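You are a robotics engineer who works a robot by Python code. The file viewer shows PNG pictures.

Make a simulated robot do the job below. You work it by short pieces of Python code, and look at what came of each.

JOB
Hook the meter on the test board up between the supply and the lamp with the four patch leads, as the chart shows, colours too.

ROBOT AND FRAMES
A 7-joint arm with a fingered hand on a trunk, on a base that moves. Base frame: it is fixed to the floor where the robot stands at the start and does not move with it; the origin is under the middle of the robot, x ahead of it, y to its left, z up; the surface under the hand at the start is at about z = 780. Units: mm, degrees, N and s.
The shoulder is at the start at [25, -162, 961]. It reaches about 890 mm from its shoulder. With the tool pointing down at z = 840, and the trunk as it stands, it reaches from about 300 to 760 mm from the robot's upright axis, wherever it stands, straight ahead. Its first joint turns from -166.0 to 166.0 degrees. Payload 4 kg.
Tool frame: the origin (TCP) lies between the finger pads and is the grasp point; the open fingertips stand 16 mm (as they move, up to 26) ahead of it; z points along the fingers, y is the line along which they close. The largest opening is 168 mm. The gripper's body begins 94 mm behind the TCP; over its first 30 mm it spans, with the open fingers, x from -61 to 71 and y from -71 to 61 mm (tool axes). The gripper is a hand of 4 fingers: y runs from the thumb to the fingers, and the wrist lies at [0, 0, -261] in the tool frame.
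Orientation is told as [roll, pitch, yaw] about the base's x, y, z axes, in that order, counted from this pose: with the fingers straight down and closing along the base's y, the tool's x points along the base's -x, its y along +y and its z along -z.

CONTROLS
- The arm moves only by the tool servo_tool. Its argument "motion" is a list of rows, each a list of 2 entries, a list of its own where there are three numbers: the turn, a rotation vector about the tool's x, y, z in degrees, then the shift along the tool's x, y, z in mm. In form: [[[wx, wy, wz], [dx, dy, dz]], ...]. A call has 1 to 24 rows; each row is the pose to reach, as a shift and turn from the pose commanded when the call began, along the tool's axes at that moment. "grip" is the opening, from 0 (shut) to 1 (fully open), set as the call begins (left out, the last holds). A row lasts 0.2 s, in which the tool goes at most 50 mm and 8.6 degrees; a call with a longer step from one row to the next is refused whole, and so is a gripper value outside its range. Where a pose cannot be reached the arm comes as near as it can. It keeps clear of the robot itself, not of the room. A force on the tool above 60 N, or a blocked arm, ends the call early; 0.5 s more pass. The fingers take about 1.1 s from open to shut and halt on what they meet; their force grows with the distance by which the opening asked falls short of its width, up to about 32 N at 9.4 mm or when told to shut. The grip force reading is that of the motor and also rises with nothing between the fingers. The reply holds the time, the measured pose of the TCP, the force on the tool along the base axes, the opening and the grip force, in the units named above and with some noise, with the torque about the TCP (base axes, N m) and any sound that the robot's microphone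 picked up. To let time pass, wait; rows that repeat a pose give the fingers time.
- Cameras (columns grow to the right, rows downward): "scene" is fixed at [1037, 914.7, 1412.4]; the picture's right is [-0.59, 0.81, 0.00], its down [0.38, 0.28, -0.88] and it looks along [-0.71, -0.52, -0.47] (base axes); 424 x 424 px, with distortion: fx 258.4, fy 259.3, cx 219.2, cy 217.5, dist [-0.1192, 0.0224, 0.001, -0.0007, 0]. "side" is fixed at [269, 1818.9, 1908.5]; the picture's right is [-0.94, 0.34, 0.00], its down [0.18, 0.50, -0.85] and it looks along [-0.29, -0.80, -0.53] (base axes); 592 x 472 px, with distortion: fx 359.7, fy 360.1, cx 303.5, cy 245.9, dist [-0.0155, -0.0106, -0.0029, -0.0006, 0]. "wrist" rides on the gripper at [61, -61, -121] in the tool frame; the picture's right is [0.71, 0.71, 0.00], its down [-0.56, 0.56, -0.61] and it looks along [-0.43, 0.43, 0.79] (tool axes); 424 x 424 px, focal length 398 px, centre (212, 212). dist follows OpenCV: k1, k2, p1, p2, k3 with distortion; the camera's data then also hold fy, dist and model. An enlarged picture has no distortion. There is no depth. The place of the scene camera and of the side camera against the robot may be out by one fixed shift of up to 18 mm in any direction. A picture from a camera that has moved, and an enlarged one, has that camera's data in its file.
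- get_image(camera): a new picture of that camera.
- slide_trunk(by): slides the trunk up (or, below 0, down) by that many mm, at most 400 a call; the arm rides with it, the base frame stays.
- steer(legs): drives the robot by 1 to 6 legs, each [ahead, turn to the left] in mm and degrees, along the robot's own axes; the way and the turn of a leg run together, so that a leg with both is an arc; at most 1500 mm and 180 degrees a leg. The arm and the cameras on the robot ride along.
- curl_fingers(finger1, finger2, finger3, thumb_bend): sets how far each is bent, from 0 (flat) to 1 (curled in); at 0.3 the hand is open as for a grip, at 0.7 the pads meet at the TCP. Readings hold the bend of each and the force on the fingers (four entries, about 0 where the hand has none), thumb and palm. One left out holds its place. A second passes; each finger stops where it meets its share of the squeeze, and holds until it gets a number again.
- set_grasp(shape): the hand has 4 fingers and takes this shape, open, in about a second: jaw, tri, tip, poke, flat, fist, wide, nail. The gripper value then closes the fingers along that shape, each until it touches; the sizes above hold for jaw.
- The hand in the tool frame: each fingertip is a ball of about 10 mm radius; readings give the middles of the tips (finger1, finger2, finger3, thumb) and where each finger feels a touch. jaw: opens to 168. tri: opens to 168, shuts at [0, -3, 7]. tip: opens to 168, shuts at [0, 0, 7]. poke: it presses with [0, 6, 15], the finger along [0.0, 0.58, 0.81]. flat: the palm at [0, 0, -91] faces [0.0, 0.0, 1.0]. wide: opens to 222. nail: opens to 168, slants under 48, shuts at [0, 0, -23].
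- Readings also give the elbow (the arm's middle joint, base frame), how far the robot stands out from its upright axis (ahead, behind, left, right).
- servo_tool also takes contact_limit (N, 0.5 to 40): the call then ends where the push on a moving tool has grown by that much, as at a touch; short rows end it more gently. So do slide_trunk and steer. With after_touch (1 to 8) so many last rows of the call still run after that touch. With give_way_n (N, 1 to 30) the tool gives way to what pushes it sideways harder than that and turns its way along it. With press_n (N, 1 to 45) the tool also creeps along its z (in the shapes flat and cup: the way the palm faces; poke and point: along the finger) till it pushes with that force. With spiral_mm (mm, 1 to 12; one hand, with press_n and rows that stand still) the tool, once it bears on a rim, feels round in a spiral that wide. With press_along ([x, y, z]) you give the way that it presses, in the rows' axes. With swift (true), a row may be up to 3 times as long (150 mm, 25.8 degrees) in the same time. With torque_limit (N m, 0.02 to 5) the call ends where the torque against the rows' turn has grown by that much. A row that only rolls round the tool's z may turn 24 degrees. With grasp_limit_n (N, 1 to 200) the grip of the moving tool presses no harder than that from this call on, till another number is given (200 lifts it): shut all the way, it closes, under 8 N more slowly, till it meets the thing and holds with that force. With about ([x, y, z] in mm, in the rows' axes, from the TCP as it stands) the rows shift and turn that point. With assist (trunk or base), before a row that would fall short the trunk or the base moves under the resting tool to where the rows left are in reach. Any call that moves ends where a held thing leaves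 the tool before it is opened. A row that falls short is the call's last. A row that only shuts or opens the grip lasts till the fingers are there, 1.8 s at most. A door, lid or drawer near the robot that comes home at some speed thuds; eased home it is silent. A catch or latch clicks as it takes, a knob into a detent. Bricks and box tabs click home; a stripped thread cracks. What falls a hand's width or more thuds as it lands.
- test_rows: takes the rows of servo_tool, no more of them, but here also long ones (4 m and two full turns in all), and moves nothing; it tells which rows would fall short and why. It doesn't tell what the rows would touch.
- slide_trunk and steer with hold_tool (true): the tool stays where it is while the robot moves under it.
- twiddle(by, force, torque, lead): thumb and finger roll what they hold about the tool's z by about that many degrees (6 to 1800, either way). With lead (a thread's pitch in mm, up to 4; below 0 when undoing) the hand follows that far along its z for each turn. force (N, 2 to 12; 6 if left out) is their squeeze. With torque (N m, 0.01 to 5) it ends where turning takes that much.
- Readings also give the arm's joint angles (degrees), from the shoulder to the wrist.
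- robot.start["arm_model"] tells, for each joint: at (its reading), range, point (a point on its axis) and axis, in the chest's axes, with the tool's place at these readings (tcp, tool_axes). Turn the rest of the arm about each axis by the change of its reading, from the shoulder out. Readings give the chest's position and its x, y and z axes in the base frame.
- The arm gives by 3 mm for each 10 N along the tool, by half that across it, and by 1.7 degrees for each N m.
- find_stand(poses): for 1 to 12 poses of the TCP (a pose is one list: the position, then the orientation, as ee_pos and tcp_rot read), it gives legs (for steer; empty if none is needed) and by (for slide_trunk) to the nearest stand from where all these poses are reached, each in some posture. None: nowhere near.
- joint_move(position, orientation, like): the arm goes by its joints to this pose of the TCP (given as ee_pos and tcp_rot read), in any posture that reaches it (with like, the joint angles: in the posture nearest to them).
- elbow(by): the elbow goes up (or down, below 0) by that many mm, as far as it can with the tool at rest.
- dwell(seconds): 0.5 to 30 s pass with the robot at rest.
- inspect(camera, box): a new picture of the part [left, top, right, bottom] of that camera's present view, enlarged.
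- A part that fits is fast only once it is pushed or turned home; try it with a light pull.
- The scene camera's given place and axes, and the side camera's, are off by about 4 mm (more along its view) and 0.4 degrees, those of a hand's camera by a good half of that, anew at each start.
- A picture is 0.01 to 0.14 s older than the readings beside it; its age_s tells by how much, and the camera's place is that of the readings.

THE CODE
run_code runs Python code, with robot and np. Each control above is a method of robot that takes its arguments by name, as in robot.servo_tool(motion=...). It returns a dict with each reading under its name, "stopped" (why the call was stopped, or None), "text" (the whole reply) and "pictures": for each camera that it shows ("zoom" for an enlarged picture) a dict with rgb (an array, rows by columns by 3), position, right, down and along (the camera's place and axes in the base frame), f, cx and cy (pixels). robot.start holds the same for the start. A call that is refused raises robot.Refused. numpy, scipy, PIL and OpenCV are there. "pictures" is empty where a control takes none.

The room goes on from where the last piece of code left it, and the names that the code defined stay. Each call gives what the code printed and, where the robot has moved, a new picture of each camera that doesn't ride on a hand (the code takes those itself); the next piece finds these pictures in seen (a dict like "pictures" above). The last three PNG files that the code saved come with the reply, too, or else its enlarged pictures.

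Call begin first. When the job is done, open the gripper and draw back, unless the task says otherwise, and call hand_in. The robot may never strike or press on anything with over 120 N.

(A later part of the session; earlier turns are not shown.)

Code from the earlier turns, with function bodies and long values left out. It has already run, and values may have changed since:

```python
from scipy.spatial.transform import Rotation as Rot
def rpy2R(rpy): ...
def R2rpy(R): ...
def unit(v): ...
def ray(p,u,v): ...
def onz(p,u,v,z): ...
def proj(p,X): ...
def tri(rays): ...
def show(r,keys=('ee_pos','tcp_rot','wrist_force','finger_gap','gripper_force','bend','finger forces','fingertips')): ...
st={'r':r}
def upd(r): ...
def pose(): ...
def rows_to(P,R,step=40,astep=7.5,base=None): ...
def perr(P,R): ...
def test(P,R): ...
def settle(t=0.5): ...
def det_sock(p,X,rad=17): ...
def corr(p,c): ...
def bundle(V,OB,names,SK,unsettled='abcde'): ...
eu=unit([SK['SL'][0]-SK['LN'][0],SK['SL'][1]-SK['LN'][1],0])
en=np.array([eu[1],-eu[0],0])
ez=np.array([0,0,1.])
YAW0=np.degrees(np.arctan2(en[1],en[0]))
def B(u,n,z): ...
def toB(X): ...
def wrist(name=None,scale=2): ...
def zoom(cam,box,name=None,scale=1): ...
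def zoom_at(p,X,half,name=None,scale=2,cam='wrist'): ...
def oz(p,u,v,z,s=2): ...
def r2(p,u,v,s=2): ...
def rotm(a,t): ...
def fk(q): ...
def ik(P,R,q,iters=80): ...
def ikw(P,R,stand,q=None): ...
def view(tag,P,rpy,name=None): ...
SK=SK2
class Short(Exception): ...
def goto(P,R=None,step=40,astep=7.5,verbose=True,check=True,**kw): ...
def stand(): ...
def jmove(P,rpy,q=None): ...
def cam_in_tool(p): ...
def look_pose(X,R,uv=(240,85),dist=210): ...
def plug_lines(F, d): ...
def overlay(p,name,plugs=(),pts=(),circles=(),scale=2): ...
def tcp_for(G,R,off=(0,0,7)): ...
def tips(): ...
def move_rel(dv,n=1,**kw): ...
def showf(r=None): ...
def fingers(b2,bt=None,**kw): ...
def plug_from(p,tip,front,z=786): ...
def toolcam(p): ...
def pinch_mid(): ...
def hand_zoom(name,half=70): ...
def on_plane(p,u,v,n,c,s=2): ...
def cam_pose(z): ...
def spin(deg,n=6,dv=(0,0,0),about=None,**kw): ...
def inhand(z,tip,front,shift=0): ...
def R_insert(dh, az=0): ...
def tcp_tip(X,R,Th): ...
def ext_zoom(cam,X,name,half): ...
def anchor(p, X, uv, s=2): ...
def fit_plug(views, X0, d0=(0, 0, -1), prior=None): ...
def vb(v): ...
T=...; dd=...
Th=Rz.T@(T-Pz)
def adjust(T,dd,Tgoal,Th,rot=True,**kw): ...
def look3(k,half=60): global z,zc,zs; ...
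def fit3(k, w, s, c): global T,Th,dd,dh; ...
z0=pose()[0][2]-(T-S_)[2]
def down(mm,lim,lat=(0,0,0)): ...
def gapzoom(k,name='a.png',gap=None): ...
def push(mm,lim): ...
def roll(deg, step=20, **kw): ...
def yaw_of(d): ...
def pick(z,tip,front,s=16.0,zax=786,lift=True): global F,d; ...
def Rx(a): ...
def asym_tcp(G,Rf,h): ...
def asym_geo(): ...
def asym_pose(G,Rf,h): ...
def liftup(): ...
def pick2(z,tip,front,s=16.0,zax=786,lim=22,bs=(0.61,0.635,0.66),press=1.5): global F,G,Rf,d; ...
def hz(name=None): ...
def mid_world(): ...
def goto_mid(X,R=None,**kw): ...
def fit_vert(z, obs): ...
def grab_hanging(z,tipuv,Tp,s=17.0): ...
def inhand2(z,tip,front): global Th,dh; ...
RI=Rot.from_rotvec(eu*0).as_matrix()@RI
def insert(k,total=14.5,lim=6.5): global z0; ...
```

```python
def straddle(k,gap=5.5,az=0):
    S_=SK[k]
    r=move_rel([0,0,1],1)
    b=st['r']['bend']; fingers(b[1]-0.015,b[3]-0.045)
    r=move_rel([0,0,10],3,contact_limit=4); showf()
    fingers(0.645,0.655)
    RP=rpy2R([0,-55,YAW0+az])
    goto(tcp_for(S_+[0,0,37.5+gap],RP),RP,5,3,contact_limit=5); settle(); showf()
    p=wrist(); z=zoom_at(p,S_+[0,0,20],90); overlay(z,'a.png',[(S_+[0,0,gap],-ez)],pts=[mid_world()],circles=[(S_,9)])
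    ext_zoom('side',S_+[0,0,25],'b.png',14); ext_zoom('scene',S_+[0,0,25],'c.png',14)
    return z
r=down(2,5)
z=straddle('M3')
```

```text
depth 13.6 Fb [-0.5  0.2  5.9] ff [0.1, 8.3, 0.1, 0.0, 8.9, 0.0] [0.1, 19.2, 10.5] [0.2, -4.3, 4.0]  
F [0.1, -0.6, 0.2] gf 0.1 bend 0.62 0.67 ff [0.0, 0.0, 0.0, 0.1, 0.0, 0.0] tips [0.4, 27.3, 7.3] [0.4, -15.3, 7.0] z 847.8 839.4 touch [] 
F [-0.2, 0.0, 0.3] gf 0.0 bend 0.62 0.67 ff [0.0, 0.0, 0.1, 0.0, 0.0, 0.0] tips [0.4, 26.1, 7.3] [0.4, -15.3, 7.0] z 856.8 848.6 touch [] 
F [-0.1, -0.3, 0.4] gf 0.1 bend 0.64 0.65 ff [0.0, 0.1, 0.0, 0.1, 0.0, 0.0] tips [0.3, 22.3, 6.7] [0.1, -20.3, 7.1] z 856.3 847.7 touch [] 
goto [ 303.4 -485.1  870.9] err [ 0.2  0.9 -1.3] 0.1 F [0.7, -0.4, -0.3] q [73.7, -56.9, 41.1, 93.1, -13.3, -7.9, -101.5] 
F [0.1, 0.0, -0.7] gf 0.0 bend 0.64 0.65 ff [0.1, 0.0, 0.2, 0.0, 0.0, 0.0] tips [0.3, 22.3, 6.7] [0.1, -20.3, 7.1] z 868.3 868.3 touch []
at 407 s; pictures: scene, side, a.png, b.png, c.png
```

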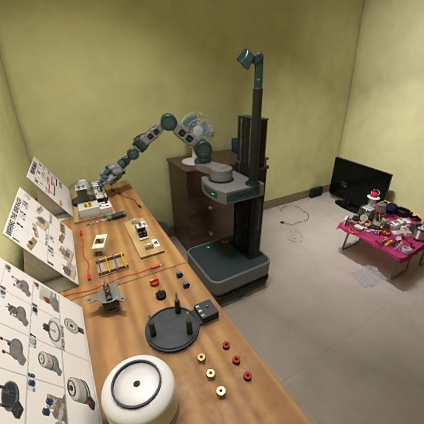

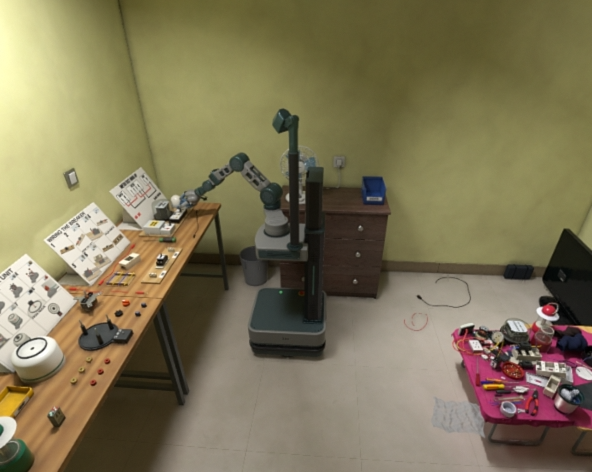

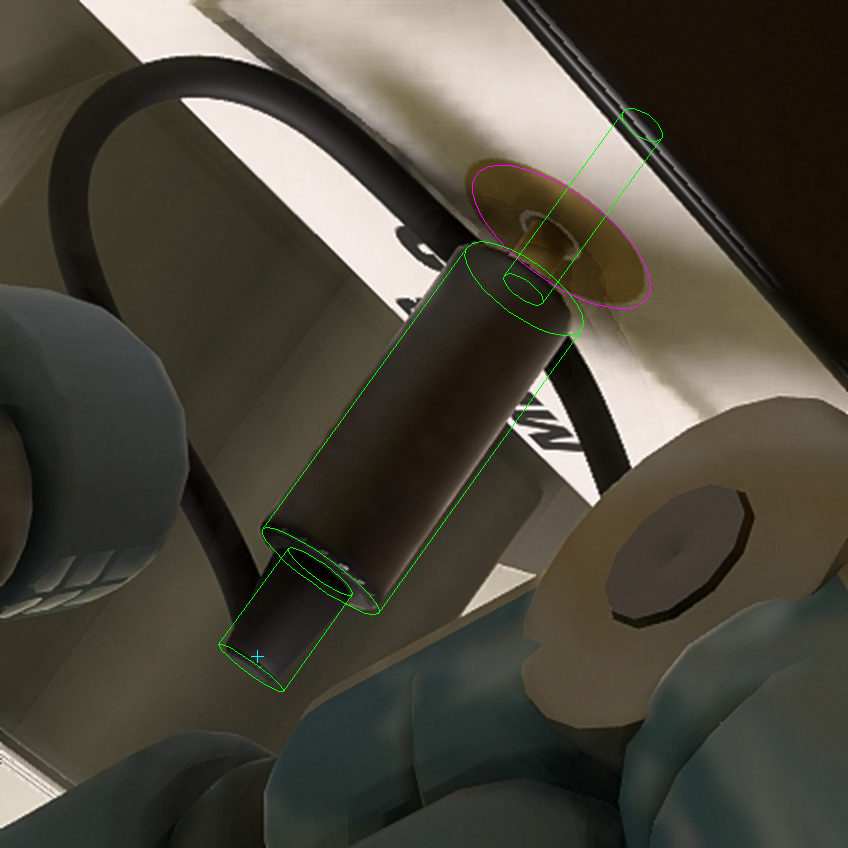

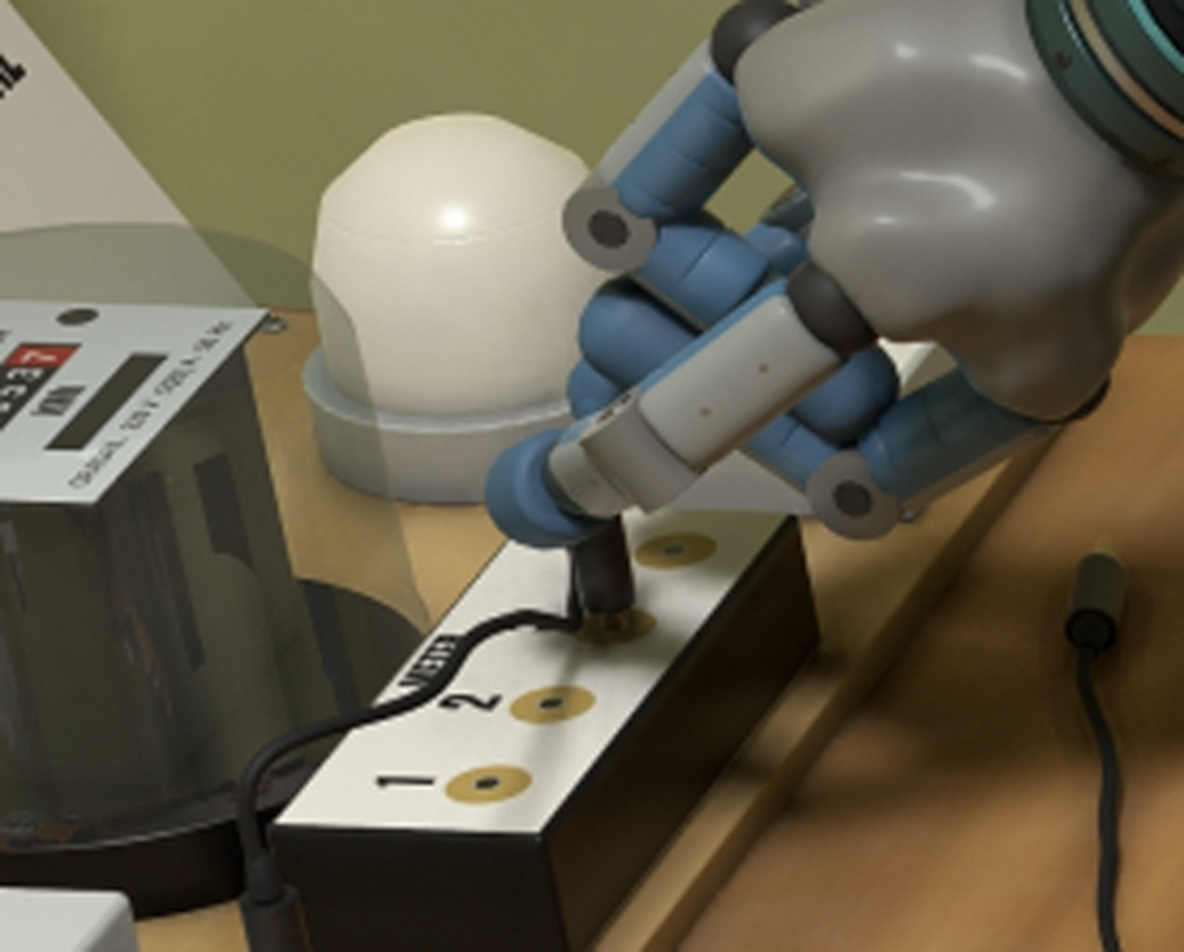

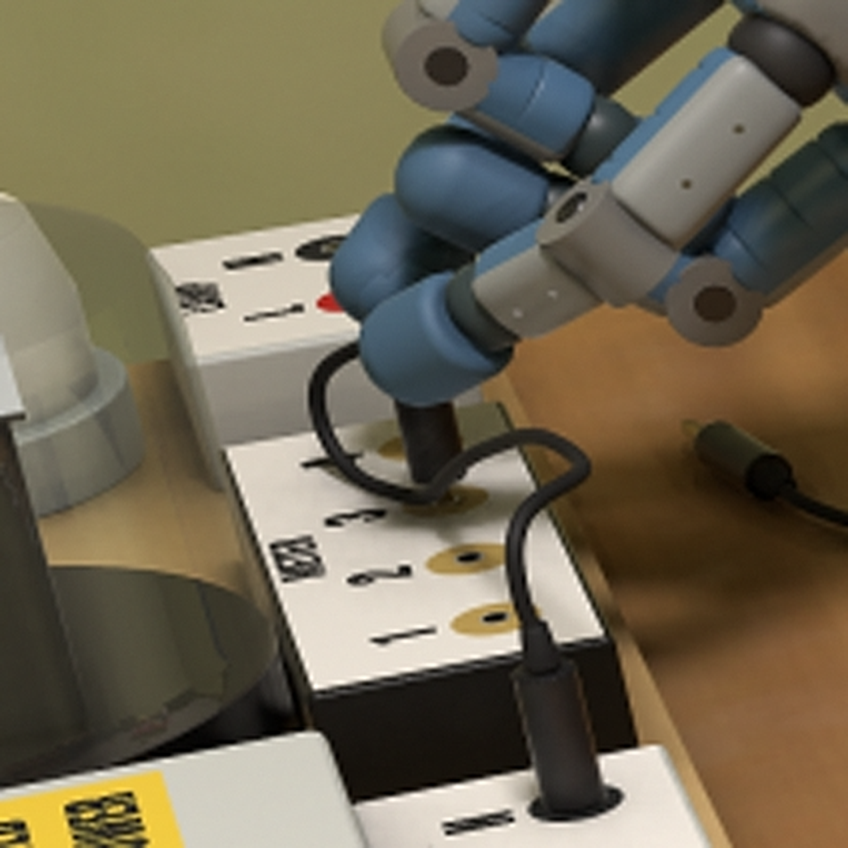

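```python
def home(k,maxF=21):
    upd(robot.servo_tool(motion=[[[0,0,0],[0,0,0]]],grasp_limit_n=200))
    fingers(0.70); settle(0.5); showf()
    snap=False
    for i in range(12):
        r=push(2,8); snap|='snap' in r['text']
        h=mid_world()[2]-823.5
        if (snap and r['wrist_force'][2]>14) or r['wrist_force'][2]>maxF or h<33: break
    print('SNAP',snap); return snap
def release(k):
    r=move_rel([0,0,6],3); fingers(0.645)
    r=move_rel(-25*en+5*ez,5,contact_limit=5); showf(); settle()
    return gapzoom(k,gap=0.3)
if home('M3'): z=release('M3')
else: gapzoom('M3',gap=0.3)
ext_zoom('side',SK['M3']+[0,0,25],'b.png',16); ext_zoom('scene',SK['M3']+[0,0,25],'c.png',16);
```

```text
F [0.7, 0.7, 1.2] gf 4.7 bend 0.69 0.7 ff [0.0, 4.9, 0.0, 0.1, 4.0, 0.0] tips [-0.1, 11.1, 8.0] [0.6, -9.6, 7.1] z 868.2 868.1 touch [[0.4, 4.3, 8.1], [-0.6, -1.9, 8.8]] 
F [0.3, -0.2, 0.0] gf 3.8 bend 0.68 0.7 ff [0.0, 4.6, 0.0, 0.0, 4.0, 0.0] tips [0.1, 11.7, 7.8] [0.0, -8.2, 7.9] z 867.9 868.0 touch [[0.8, 4.8, 8.5], [0.7, -1.1, 6.9]] 
tipz 44.0 45.3 Fb [-1.   0.9  2.6] ff [0.0, 5.2, 0.0, 0.1, 4.4, 0.0] [0.1, 11.7, 7.8] [0.1, -8.2, 5.5]  []
tipz 42.8 44.1 Fb [0.2 0.2 5.1] ff [0.1, 5.3, 0.0, 0.0, 4.5, 0.0] [0.1, 11.7, 7.8] [0.1, -8.2, 5.5]  []
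tipz 42.9 44.2 Fb [-0.3  0.   6. ] ff [0.0, 5.8, 0.1, 0.0, 4.8, 0.1] [0.1, 11.7, 7.8] [0.1, -8.2, 5.5]  []
tipz 42.1 43.4 Fb [ 0.2 -0.1  9.3] ff [0.0, 6.4, 0.0, 0.0, 5.4, 0.1] [0.1, 11.7, 7.8] [0.1, -8.2, 5.5]  []
tipz 41.6 42.9 Fb [ 0.5 -0.2  9.5] ff [0.1, 6.7, 0.0, 0.1, 5.7, 0.1] [0.1, 11.7, 7.8] [0.1, -8.2, 5.5]  []
tipz 39.6 40.9 Fb [-0.1  0.1 11. ] ff [0.0, 7.6, 0.0, 0.0, 5.9, 0.1] [0.1, 11.7, 7.8] [0.1, -8.2, 5.5]  []
tipz 38.9 39.3 Fb [ 1.6 -1.4 12.2] ff [0.0, 8.7, 0.0, 0.1, 3.6, 0.0] [-0.1, 10.9, 7.6] [0.1, -10.7, 6.7]  []
tipz 38.1 38.3 Fb [ 0.   0.9 13.9] ff [0.0, 9.4, 0.0, 0.1, 5.0, 0.1] [0.3, 12.4, 6.9] [0.1, -9.6, 6.8]  []
tipz 37.2 37.7 Fb [ 1.1  0.1 16.8] ff [0.1, 12.8, 0.0, 0.0, 7.6, 0.0] [0.4, 12.9, 7.1] [0.6, -8.8, 5.8]  []
tipz 35.1 36.7 Fb [ 3.3 -1.5 19.2] ff [0.1, 12.6, 0.0, 0.0, 7.5, 0.0] [0.7, 8.6, 8.3] [0.5, -11.5, 5.7]  []
tipz 36.0 35.9 Fb [ 1.5 -2.5 20.4] ff [0.0, 14.5, 0.0, 0.1, 11.1, 0.0] [-0.3, 9.9, 8.0] [-0.1, -11.3, 7.9]  []
tipz 21.8 23.5 Fb [-0.5 -1.   3.7] ff [0.0, 5.5, 0.0, 0.0, 5.8, 0.0] [-0.3, 16.7, 8.3] [-0.4, -9.4, 5.5]  ['heard: snap']
SNAP True
F [-0.3, -0.5, 0.7] gf 0.0 bend 0.64 0.64 ff [0.0, 0.1, 0.1, 0.0, 0.0, 0.0] tips [-0.6, 22.5, 6.9] [0.0, -21.7, 7.1] z 851.3 850.7 touch [] 
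F [0.2, -0.4, -0.9] gf 0.0 bend 0.64 0.64 ff [0.1, 0.1, 0.0, 0.0, 0.0, 0.0] tips [-0.6, 22.5, 6.9] [0.0, -21.7, 7.1] z 855.6 855.0 touch []
at 424 s; pictures: scene, side, a.png, b.png, c.png
```

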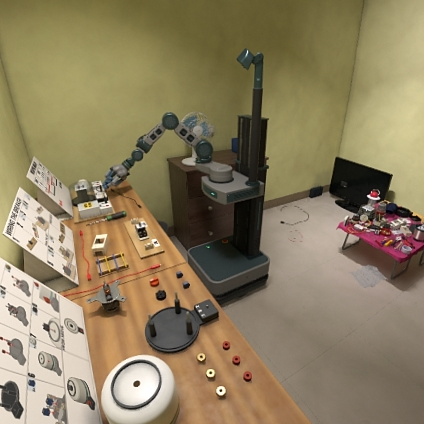

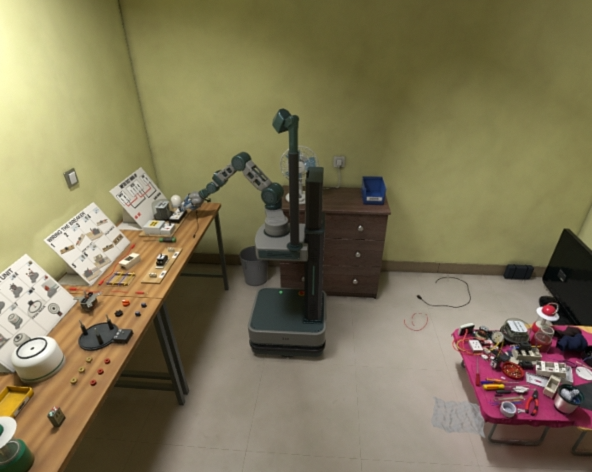

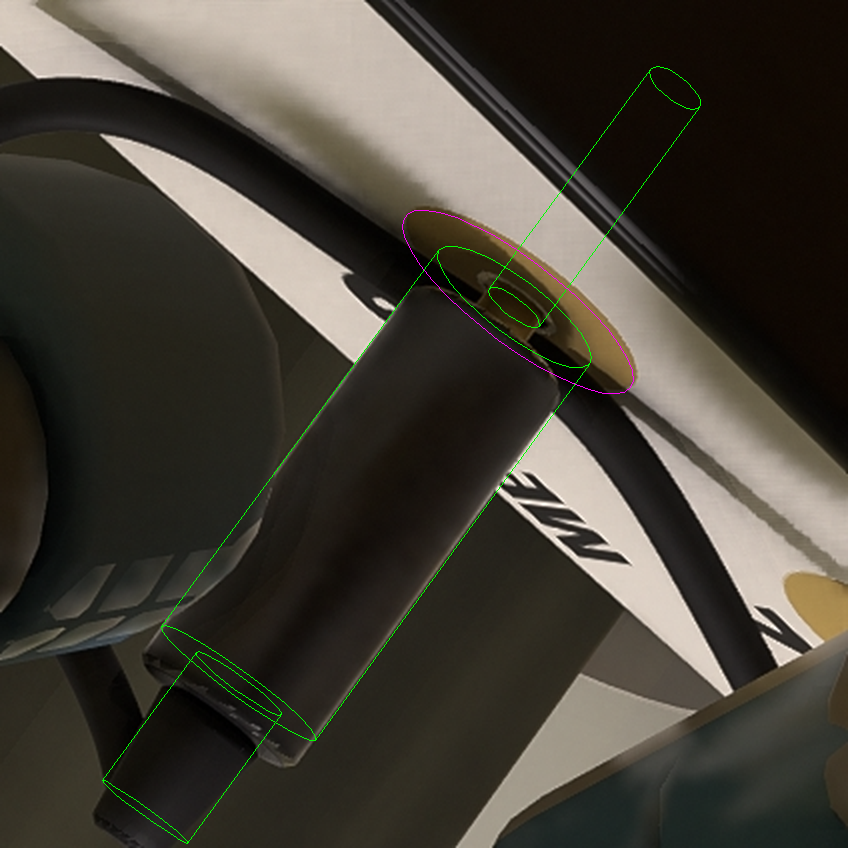

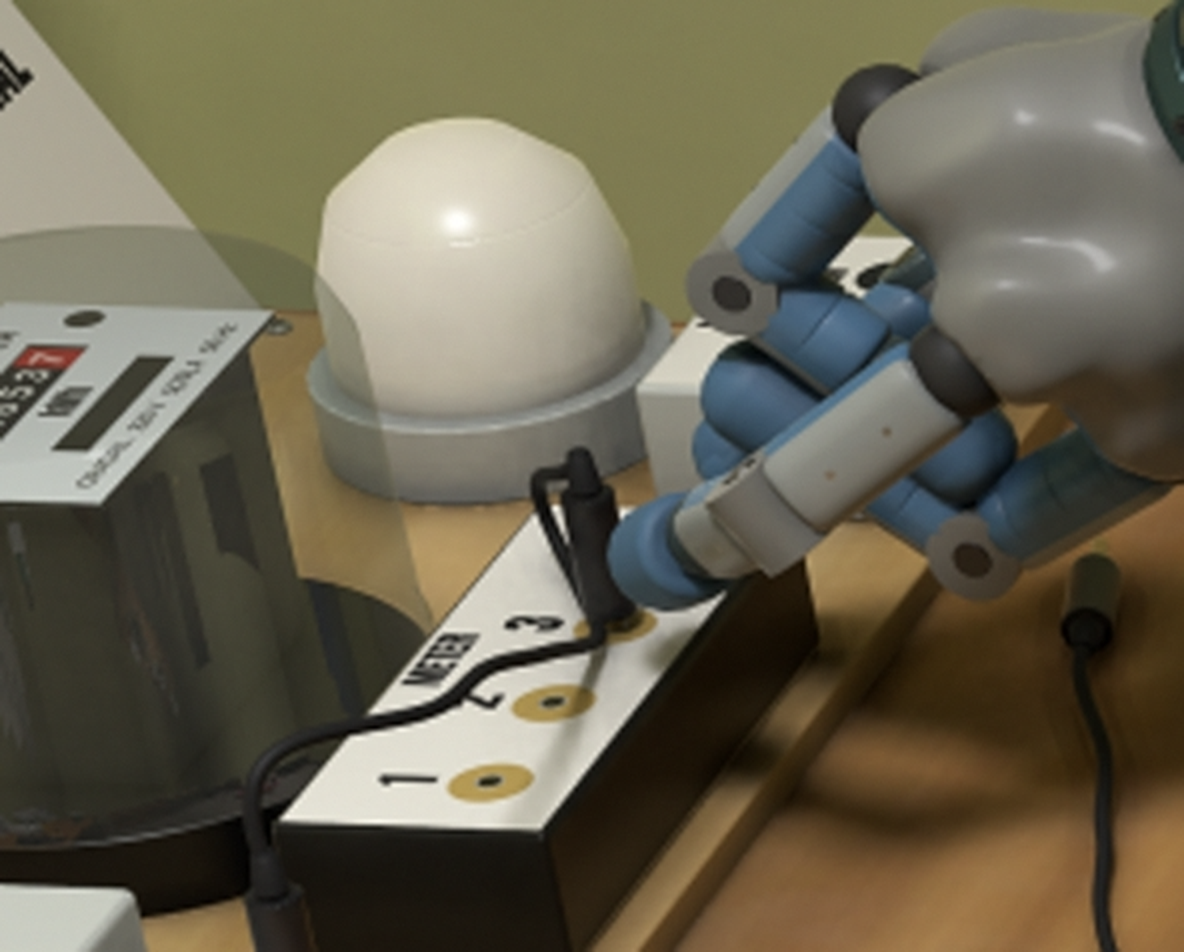

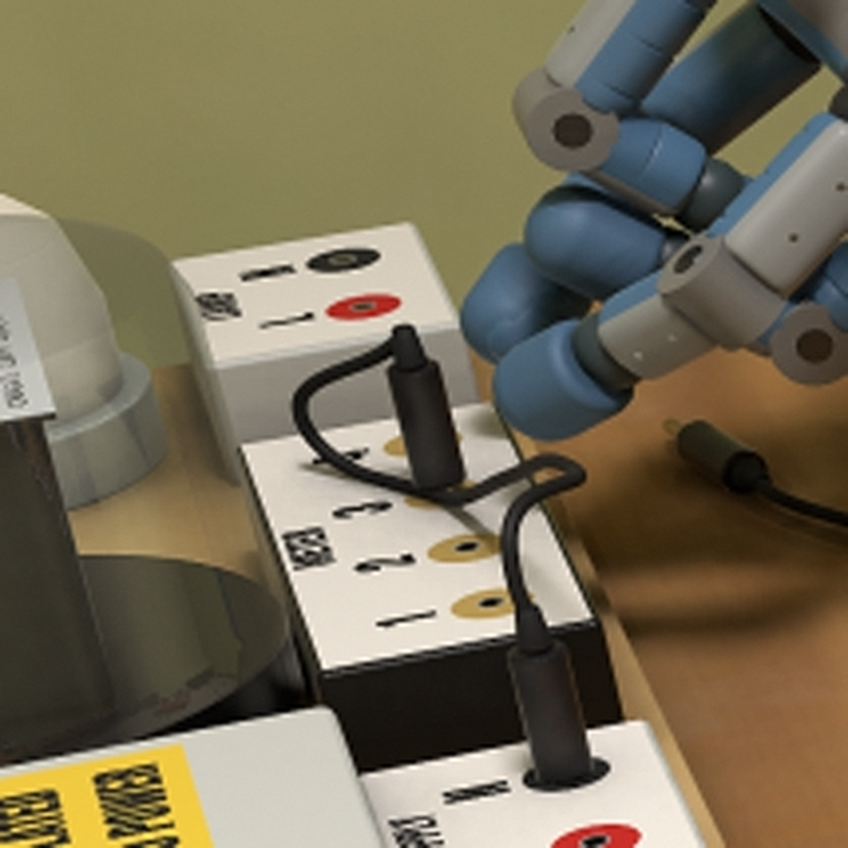

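```python
z=gapzoom('M3','a.png',gap=3)
zoom('side',[150,180,230,250],'b.png',2); zoom('scene',[85,150,165,230],'c.png',2)
```

```text
at 424 s; pictures: a.png, b.png, c.png
```

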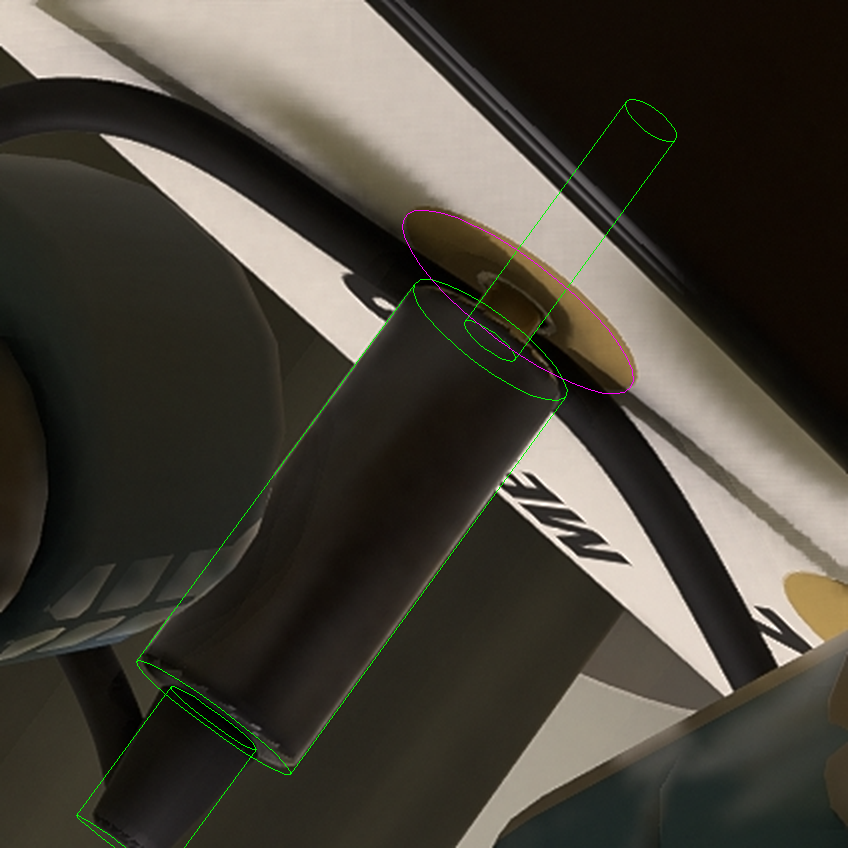

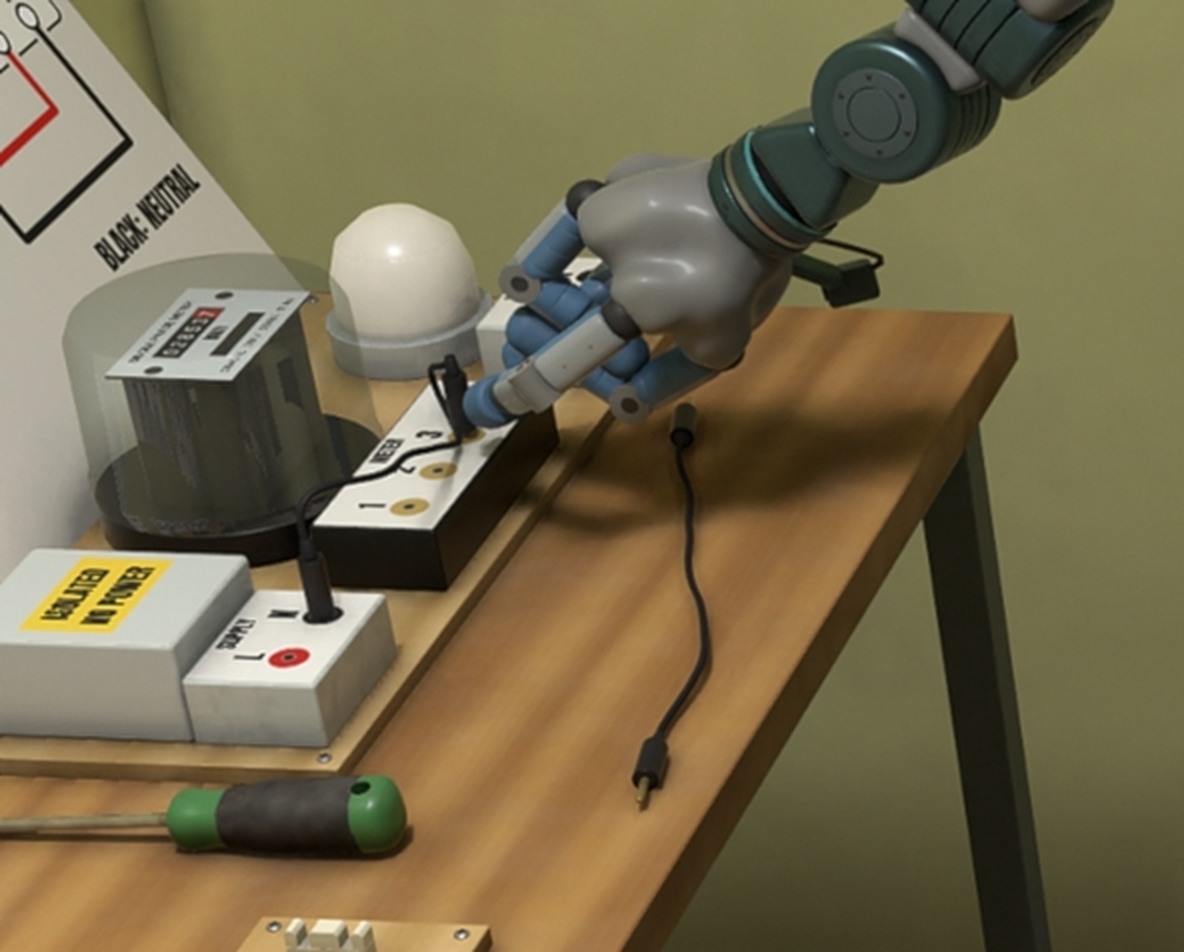

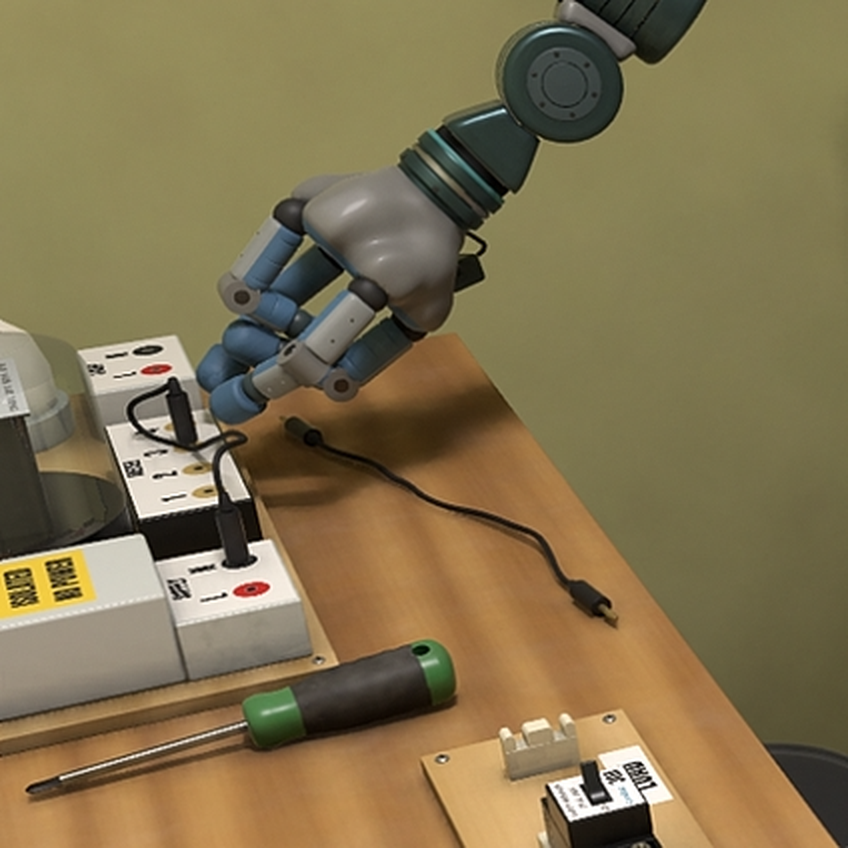

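```python
zs=ext_zoom('side',B(-20,0,840),'b.png',18); zc=ext_zoom('scene',B(-20,0,840),'c.png',18); p=wrist('a.png')
```

```text
at 424 s; pictures: b.png, c.png, a.png
```

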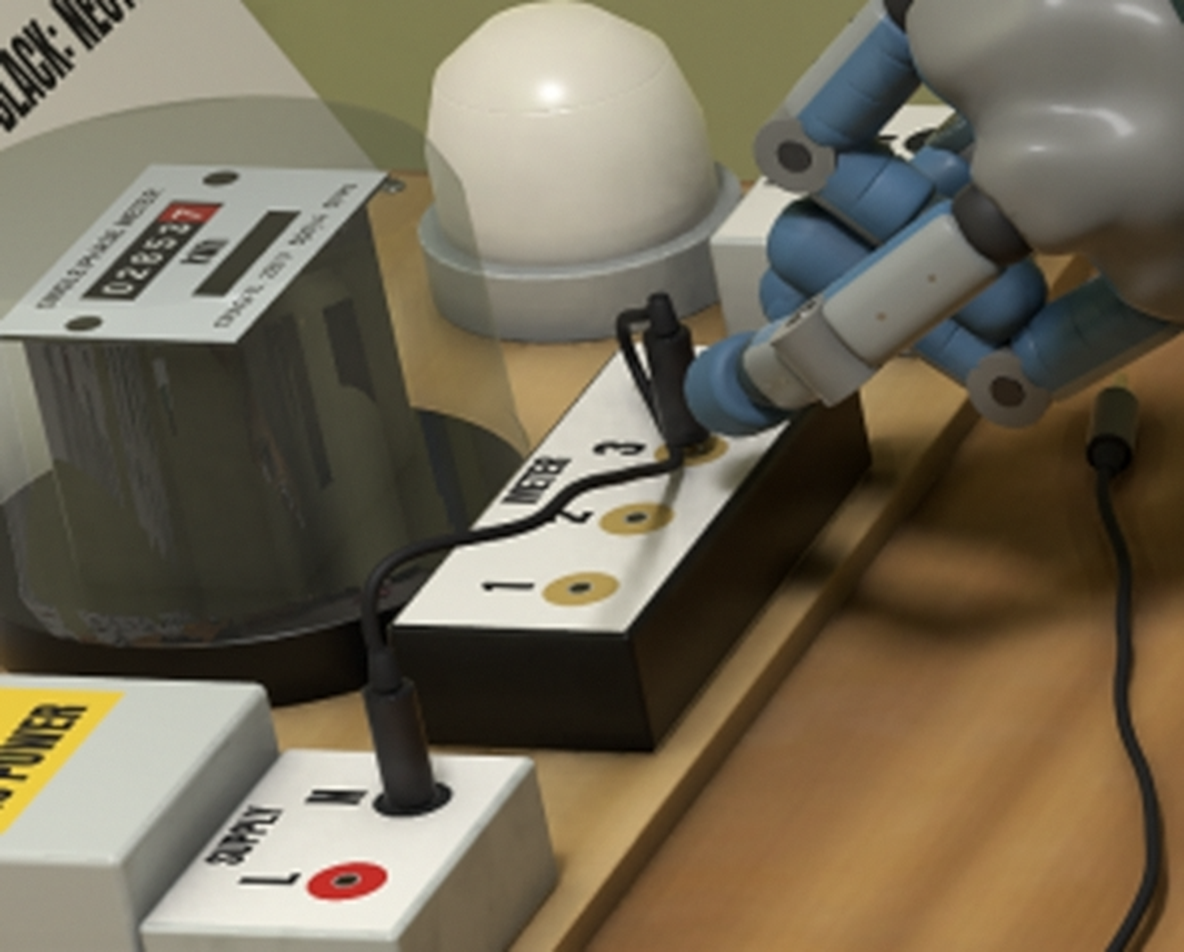

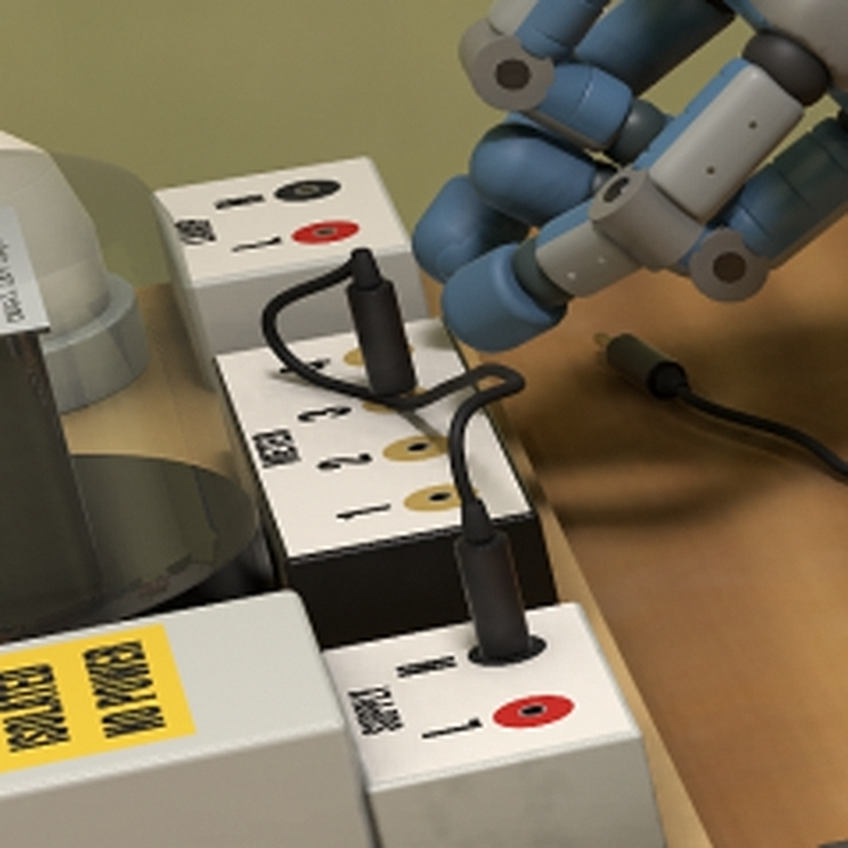

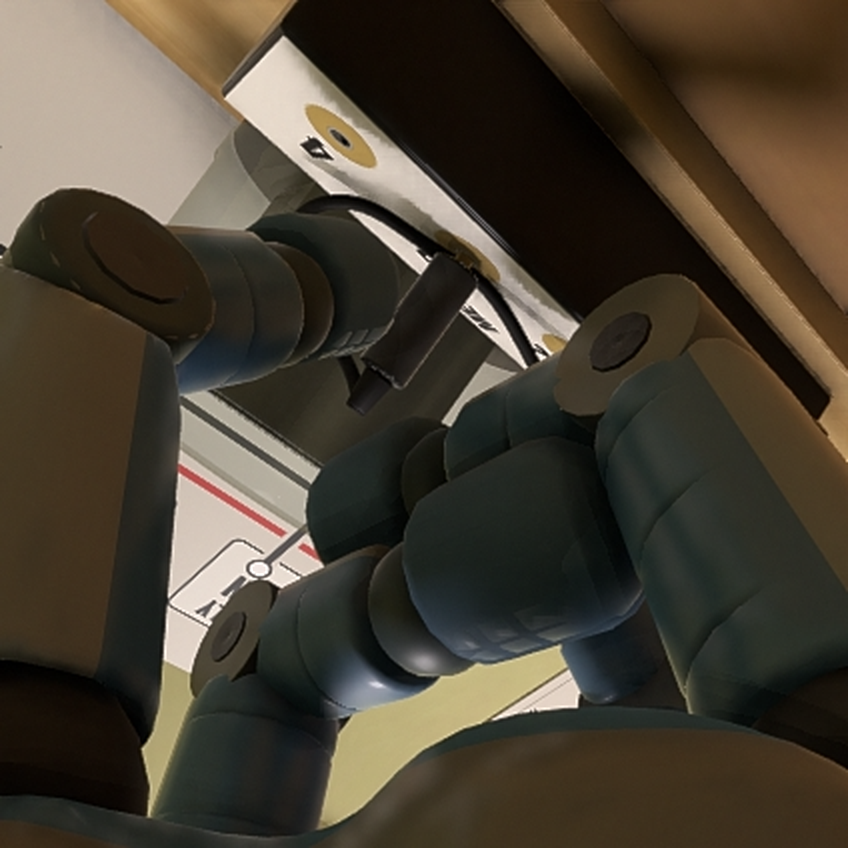

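```python
def dens(pl,step=4):
    pl=np.array(pl,float); s=np.r_[0,np.cumsum(np.linalg.norm(np.diff(pl,axis=0),axis=1))]
    t=np.arange(0,s[-1]+1e-6,step); return np.c_[np.interp(t,s,pl[:,0]),np.interp(t,s,pl[:,1])]
def cable3d(ca,pa,cb,pb,every=8):
    A=dens(pa);Bb=dens(pb)
    ra=[r2(ca,*x) for x in A]; rb=[r2(cb,*x) for x in Bb]
    C=np.zeros((len(A),len(Bb)))
    for i,(o,d) in enumerate(ra):
        for j,(o2,d2) in enumerate(rb):
            n=unit(np.cross(d,d2)); C[i,j]=abs((o-o2)@n)+0.15
    D=np.full(C.shape,1e9); D[0,0]=C[0,0]
    for i in range(len(A)):
        for j in range(len(Bb)):
            if i+j==0: continue
            D[i,j]=min(D[i-1,j]+C[i,j] if i else 1e9,D[i,j-1]+C[i,j] if j else 1e9,D[i-1,j-1]+1.4*C[i,j] if i and j else 1e9)
    i,j=len(A)-1,len(Bb)-1; path=[(i,j)]
    while i+j:
        c=[(D[i-1,j-1] if i and j else 1e9,i-1,j-1),(D[i-1,j] if i else 1e9,i-1,j),(D[i,j-1] if j else 1e9,i,j-1)]
        _,i,j=min(c); path.append((i,j))
    path=path[::-1]; out=[]
    for i,j in path[::every]+[path[-1]]:
        X,e=tri([ra[i],rb[j]]); out.append(X); print(np.round(toB(X),0),round(e[0],1))
    return np.array(out)
a_s=anchor(zs,SK['M2'],(636,518)); a_c=anchor(zc,SK['M2'],(417,447))
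cab=cable3d(a_s,[(380,648),(371,615),(375,580),(400,555),(450,541),(500,532),(545,515),(575,490),(610,476),(650,470),(675,460),(676,445),(660,420),(640,380),(624,340),(625,322),(645,315),(657,297)],
 a_c,[(472,503),(458,470),(458,430),(472,403),(500,392),(519,383),(510,372),(487,370),(460,382),(435,397),(410,403),(370,395),(330,385),(295,365),(272,335),(272,310),(295,292),(330,279),(350,268),(360,252)])
```

```text
[106.   1. 863.] 1.0
[105.   1. 869.] 0.1
[104.   0. 877.] 0.2
[102.  -4. 883.] 0.0
[110.  -9. 889.] 0.1
[118. -15. 894.] 0.1
[104. -16. 890.] 0.3
[ 91. -17. 885.] 0.3
[ 77. -18. 879.] 0.0
[ 62. -19. 875.] 0.1
[ 48. -20. 871.] 0.2
[ 24. -16. 864.] 0.1
[ 11.  -9. 857.] 0.0
[ -3.  -3. 850.] 0.1
[-25.   0. 841.] 0.1
[-40.  -1. 836.] 0.1
[-56.  -2. 830.] 0.0
[-73.   3. 826.] 0.2
[-84.   9. 826.] 0.1
[-93.  15. 826.] 0.2
[-101.   21.  830.] 0.3
[-104.   24.  836.] 0.2
[-105.   23.  845.] 0.0
[-106.   18.  848.] 0.1
[-91.  11. 855.] 0.0
[-76.   4. 862.] 0.1
[-75.   0. 867.] 0.1
at 424 s; pictures: none, as the robot has not moved
```

```python
move_rel(-25*en+20*ez,3)
Xc=B(4,-6,853.5)
RC0=rpy2R([0,-52,YAW0])
for sg in (1,-1):
    RC=RC0@Rot.from_euler('z',90*sg,degrees=True).as_matrix()
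    P=tcp_for(Xc-45*RC[:,2],RC)
    print(sg,robot.test_rows(motion=rows_to(P,RC))['text'][:300])
```

```text
1 every row is in reach
fingertips at the last pose, as now bent (base frame): [[273.0, -402.0, 902.0], [314.0, -402.0, 900.0], [266.0, -356.0, 921.0], [290.0, -391.0, 866.0]]
-1 would fall short: row 12, 13 (row 12: joint 7 at its end (1 is at the shoulder); short by 2.0 mm and 3.0 degrees; another posture of the arm reaches the last pose; with assist the robot looks for a place from which the rows are in reach)
fingertips at the last pose, as now bent (base frame): [[286.0
at 425 s; pictures: scene, side
```

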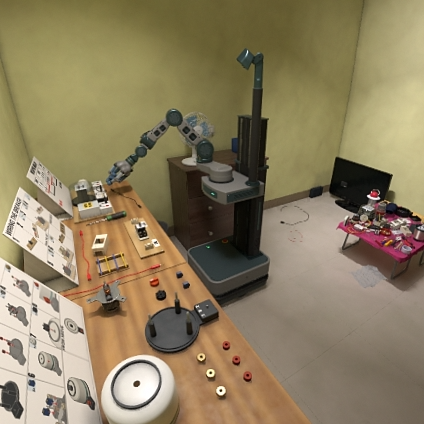

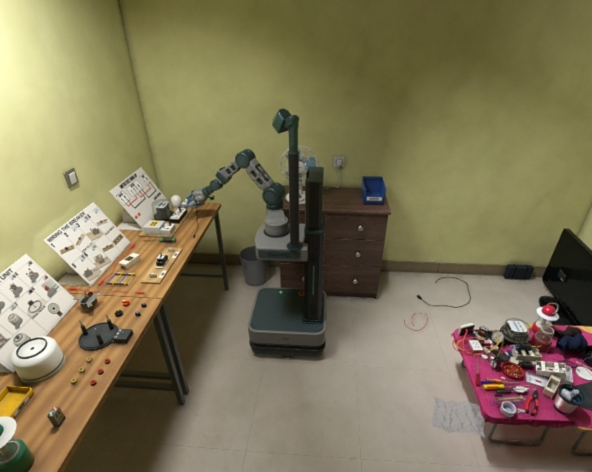

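```python
RC=RC0@Rot.from_euler('z',90,degrees=True).as_matrix()
goto(tcp_for(Xc-45*RC[:,2],RC),RC,contact_limit=None) if False else goto(tcp_for(Xc-45*RC[:,2],RC),RC)
fingers(0.655); settle()
p=wrist(); overlay(p,'a.png',pts=list(cab[9:19])+[Xc])
zs=ext_zoom('side',B(-20,0,840),'b.png',22); zc=ext_zoom('scene',B(-20,0,840),'c.png',22)
```

```text
goto [ 297.6 -395.3  885.5] err [ 1.2  0.3 -1. ] 0.2 F [0.1, -0.1, -0.1] q [66.8, -61.0, 26.7, 112.4, -4.2, -11.0, -3.9] 
F [0.1, -0.1, -0.6] gf 0.1 bend 0.65 0.65 ff [0.0, 0.0, 0.0, 0.1, 0.1, 0.0] tips [0.4, 19.8, 6.8] [0.2, -20.1, 7.1] z 898.2 866.6 touch []
at 430 s; pictures: scene, side, a.png, b.png, c.png
```

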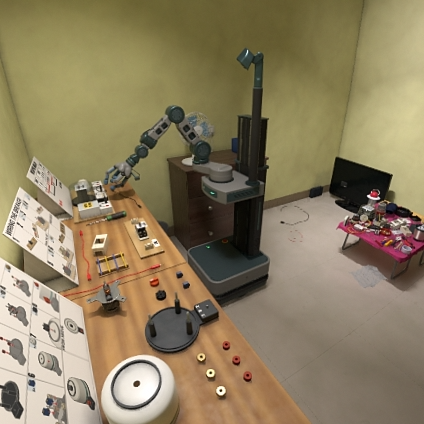

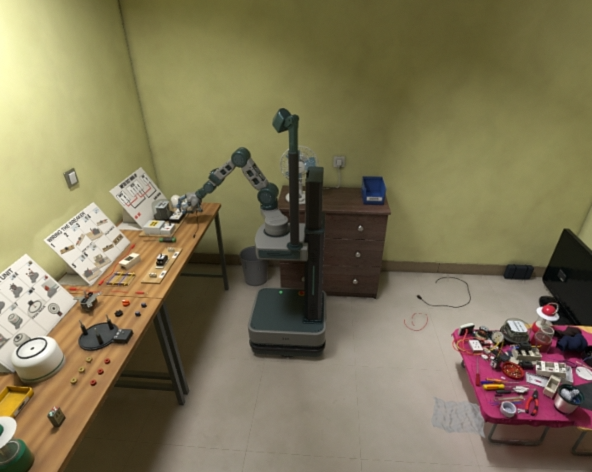

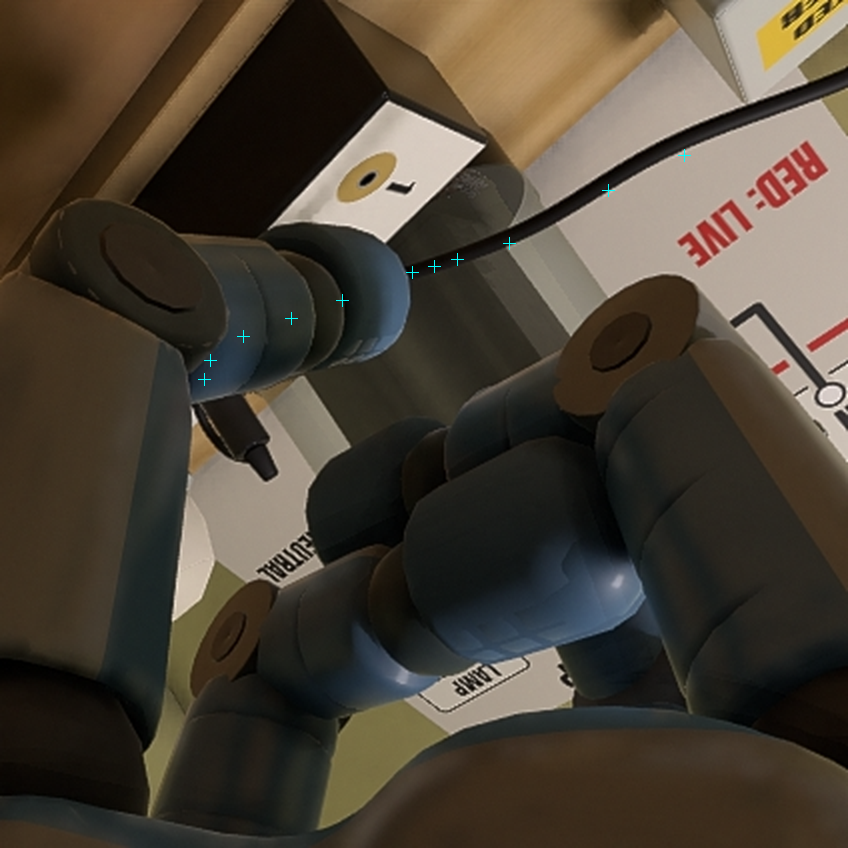

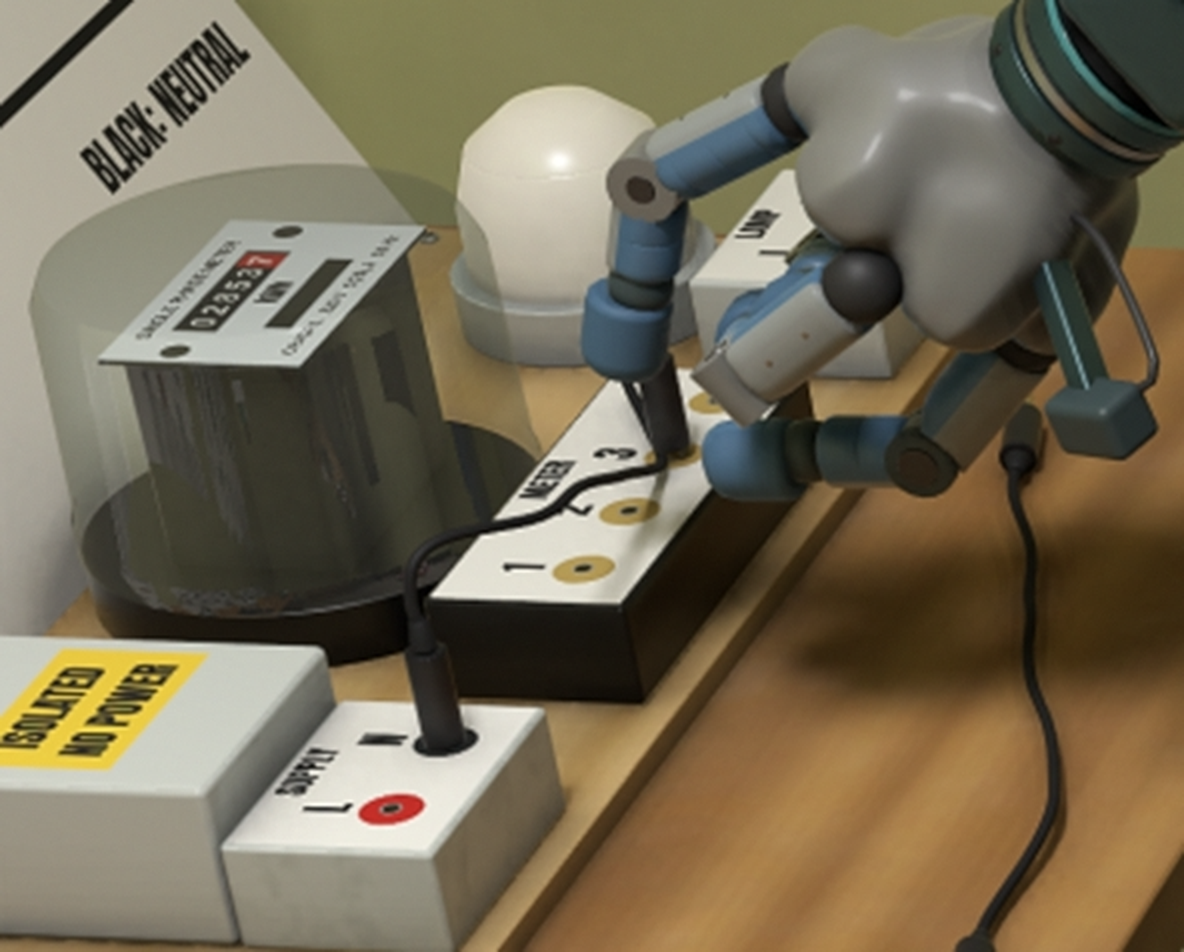

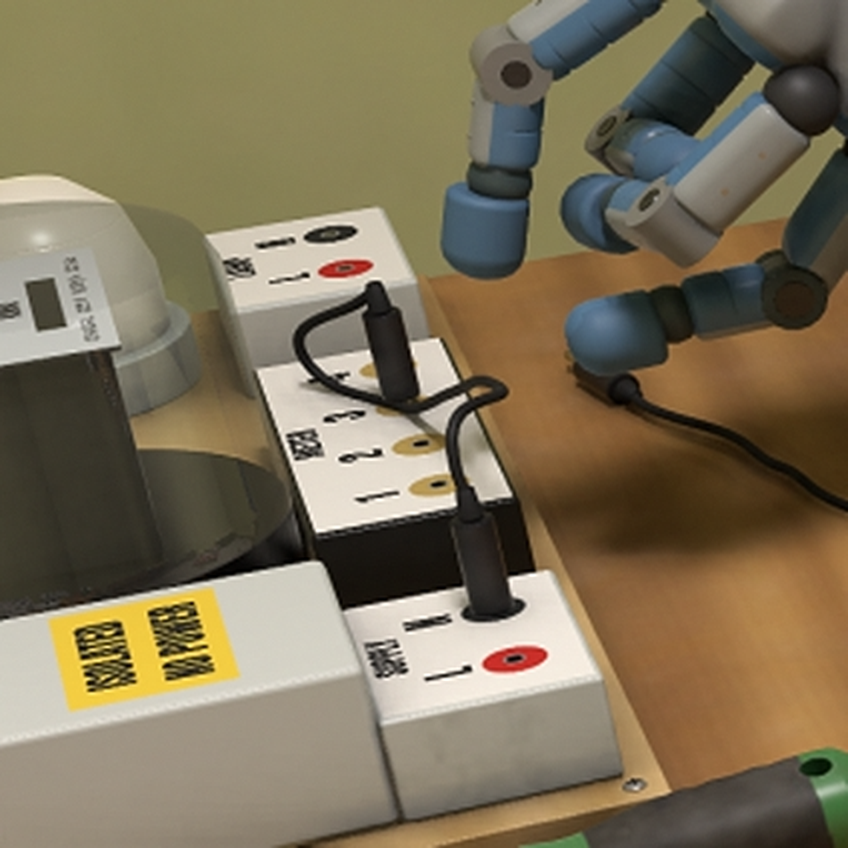

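```python
goto(tcp_for(Xc+1*RC[:,2],RC),RC,8,5,contact_limit=4,grasp_limit_n=12); settle(); showf()
p=wrist('a.png')
fingers(0.69); fingers(0.71); settle(); showf()
hz('b.png'); zc=ext_zoom('scene',B(-20,0,840),'c.png',22)
```

```text
goto [ 330.8 -409.9  857.2] err [-1.3 -1.3 -2.1] 0.1 F [-0.4, 0.0, 0.7] q [62.9, -56.9, 35.0, 105.2, -4.4, -12.1, -4.4] 
F [0.4, 1.0, 0.2] gf 0.0 bend 0.65 0.65 ff [0.0, 0.0, 0.0, 0.1, 0.1, 0.1] tips [0.4, 19.8, 6.8] [0.2, -20.1, 7.1] z 870.2 838.6 touch [] 
F [-0.4, 0.2, -0.7] gf 0.1 bend 0.68 0.69 ff [0.1, 0.0, 0.0, 0.0, 0.0, 0.0] tips [0.1, 13.7, 6.9] [0.2, -10.6, 6.5] z 865.4 846.4 touch [] 
F [0.2, -0.4, 0.7] gf 0.1 bend 0.7 0.71 ff [0.1, 0.1, 0.0, 0.0, 0.1, 0.0] tips [0.3, 8.9, 5.9] [0.2, -7.8, 5.9] z 862.2 849.0 touch [] 
F [-0.2, 0.8, 1.2] gf 0.2 bend 0.7 0.71 ff [0.0, 0.0, 0.0, 0.0, 0.0, 0.0] tips [0.3, 8.9, 5.9] [0.2, -7.8, 5.9] z 862.2 849.0 touch []
at 435 s; pictures: scene, side, a.png, b.png, c.png
```

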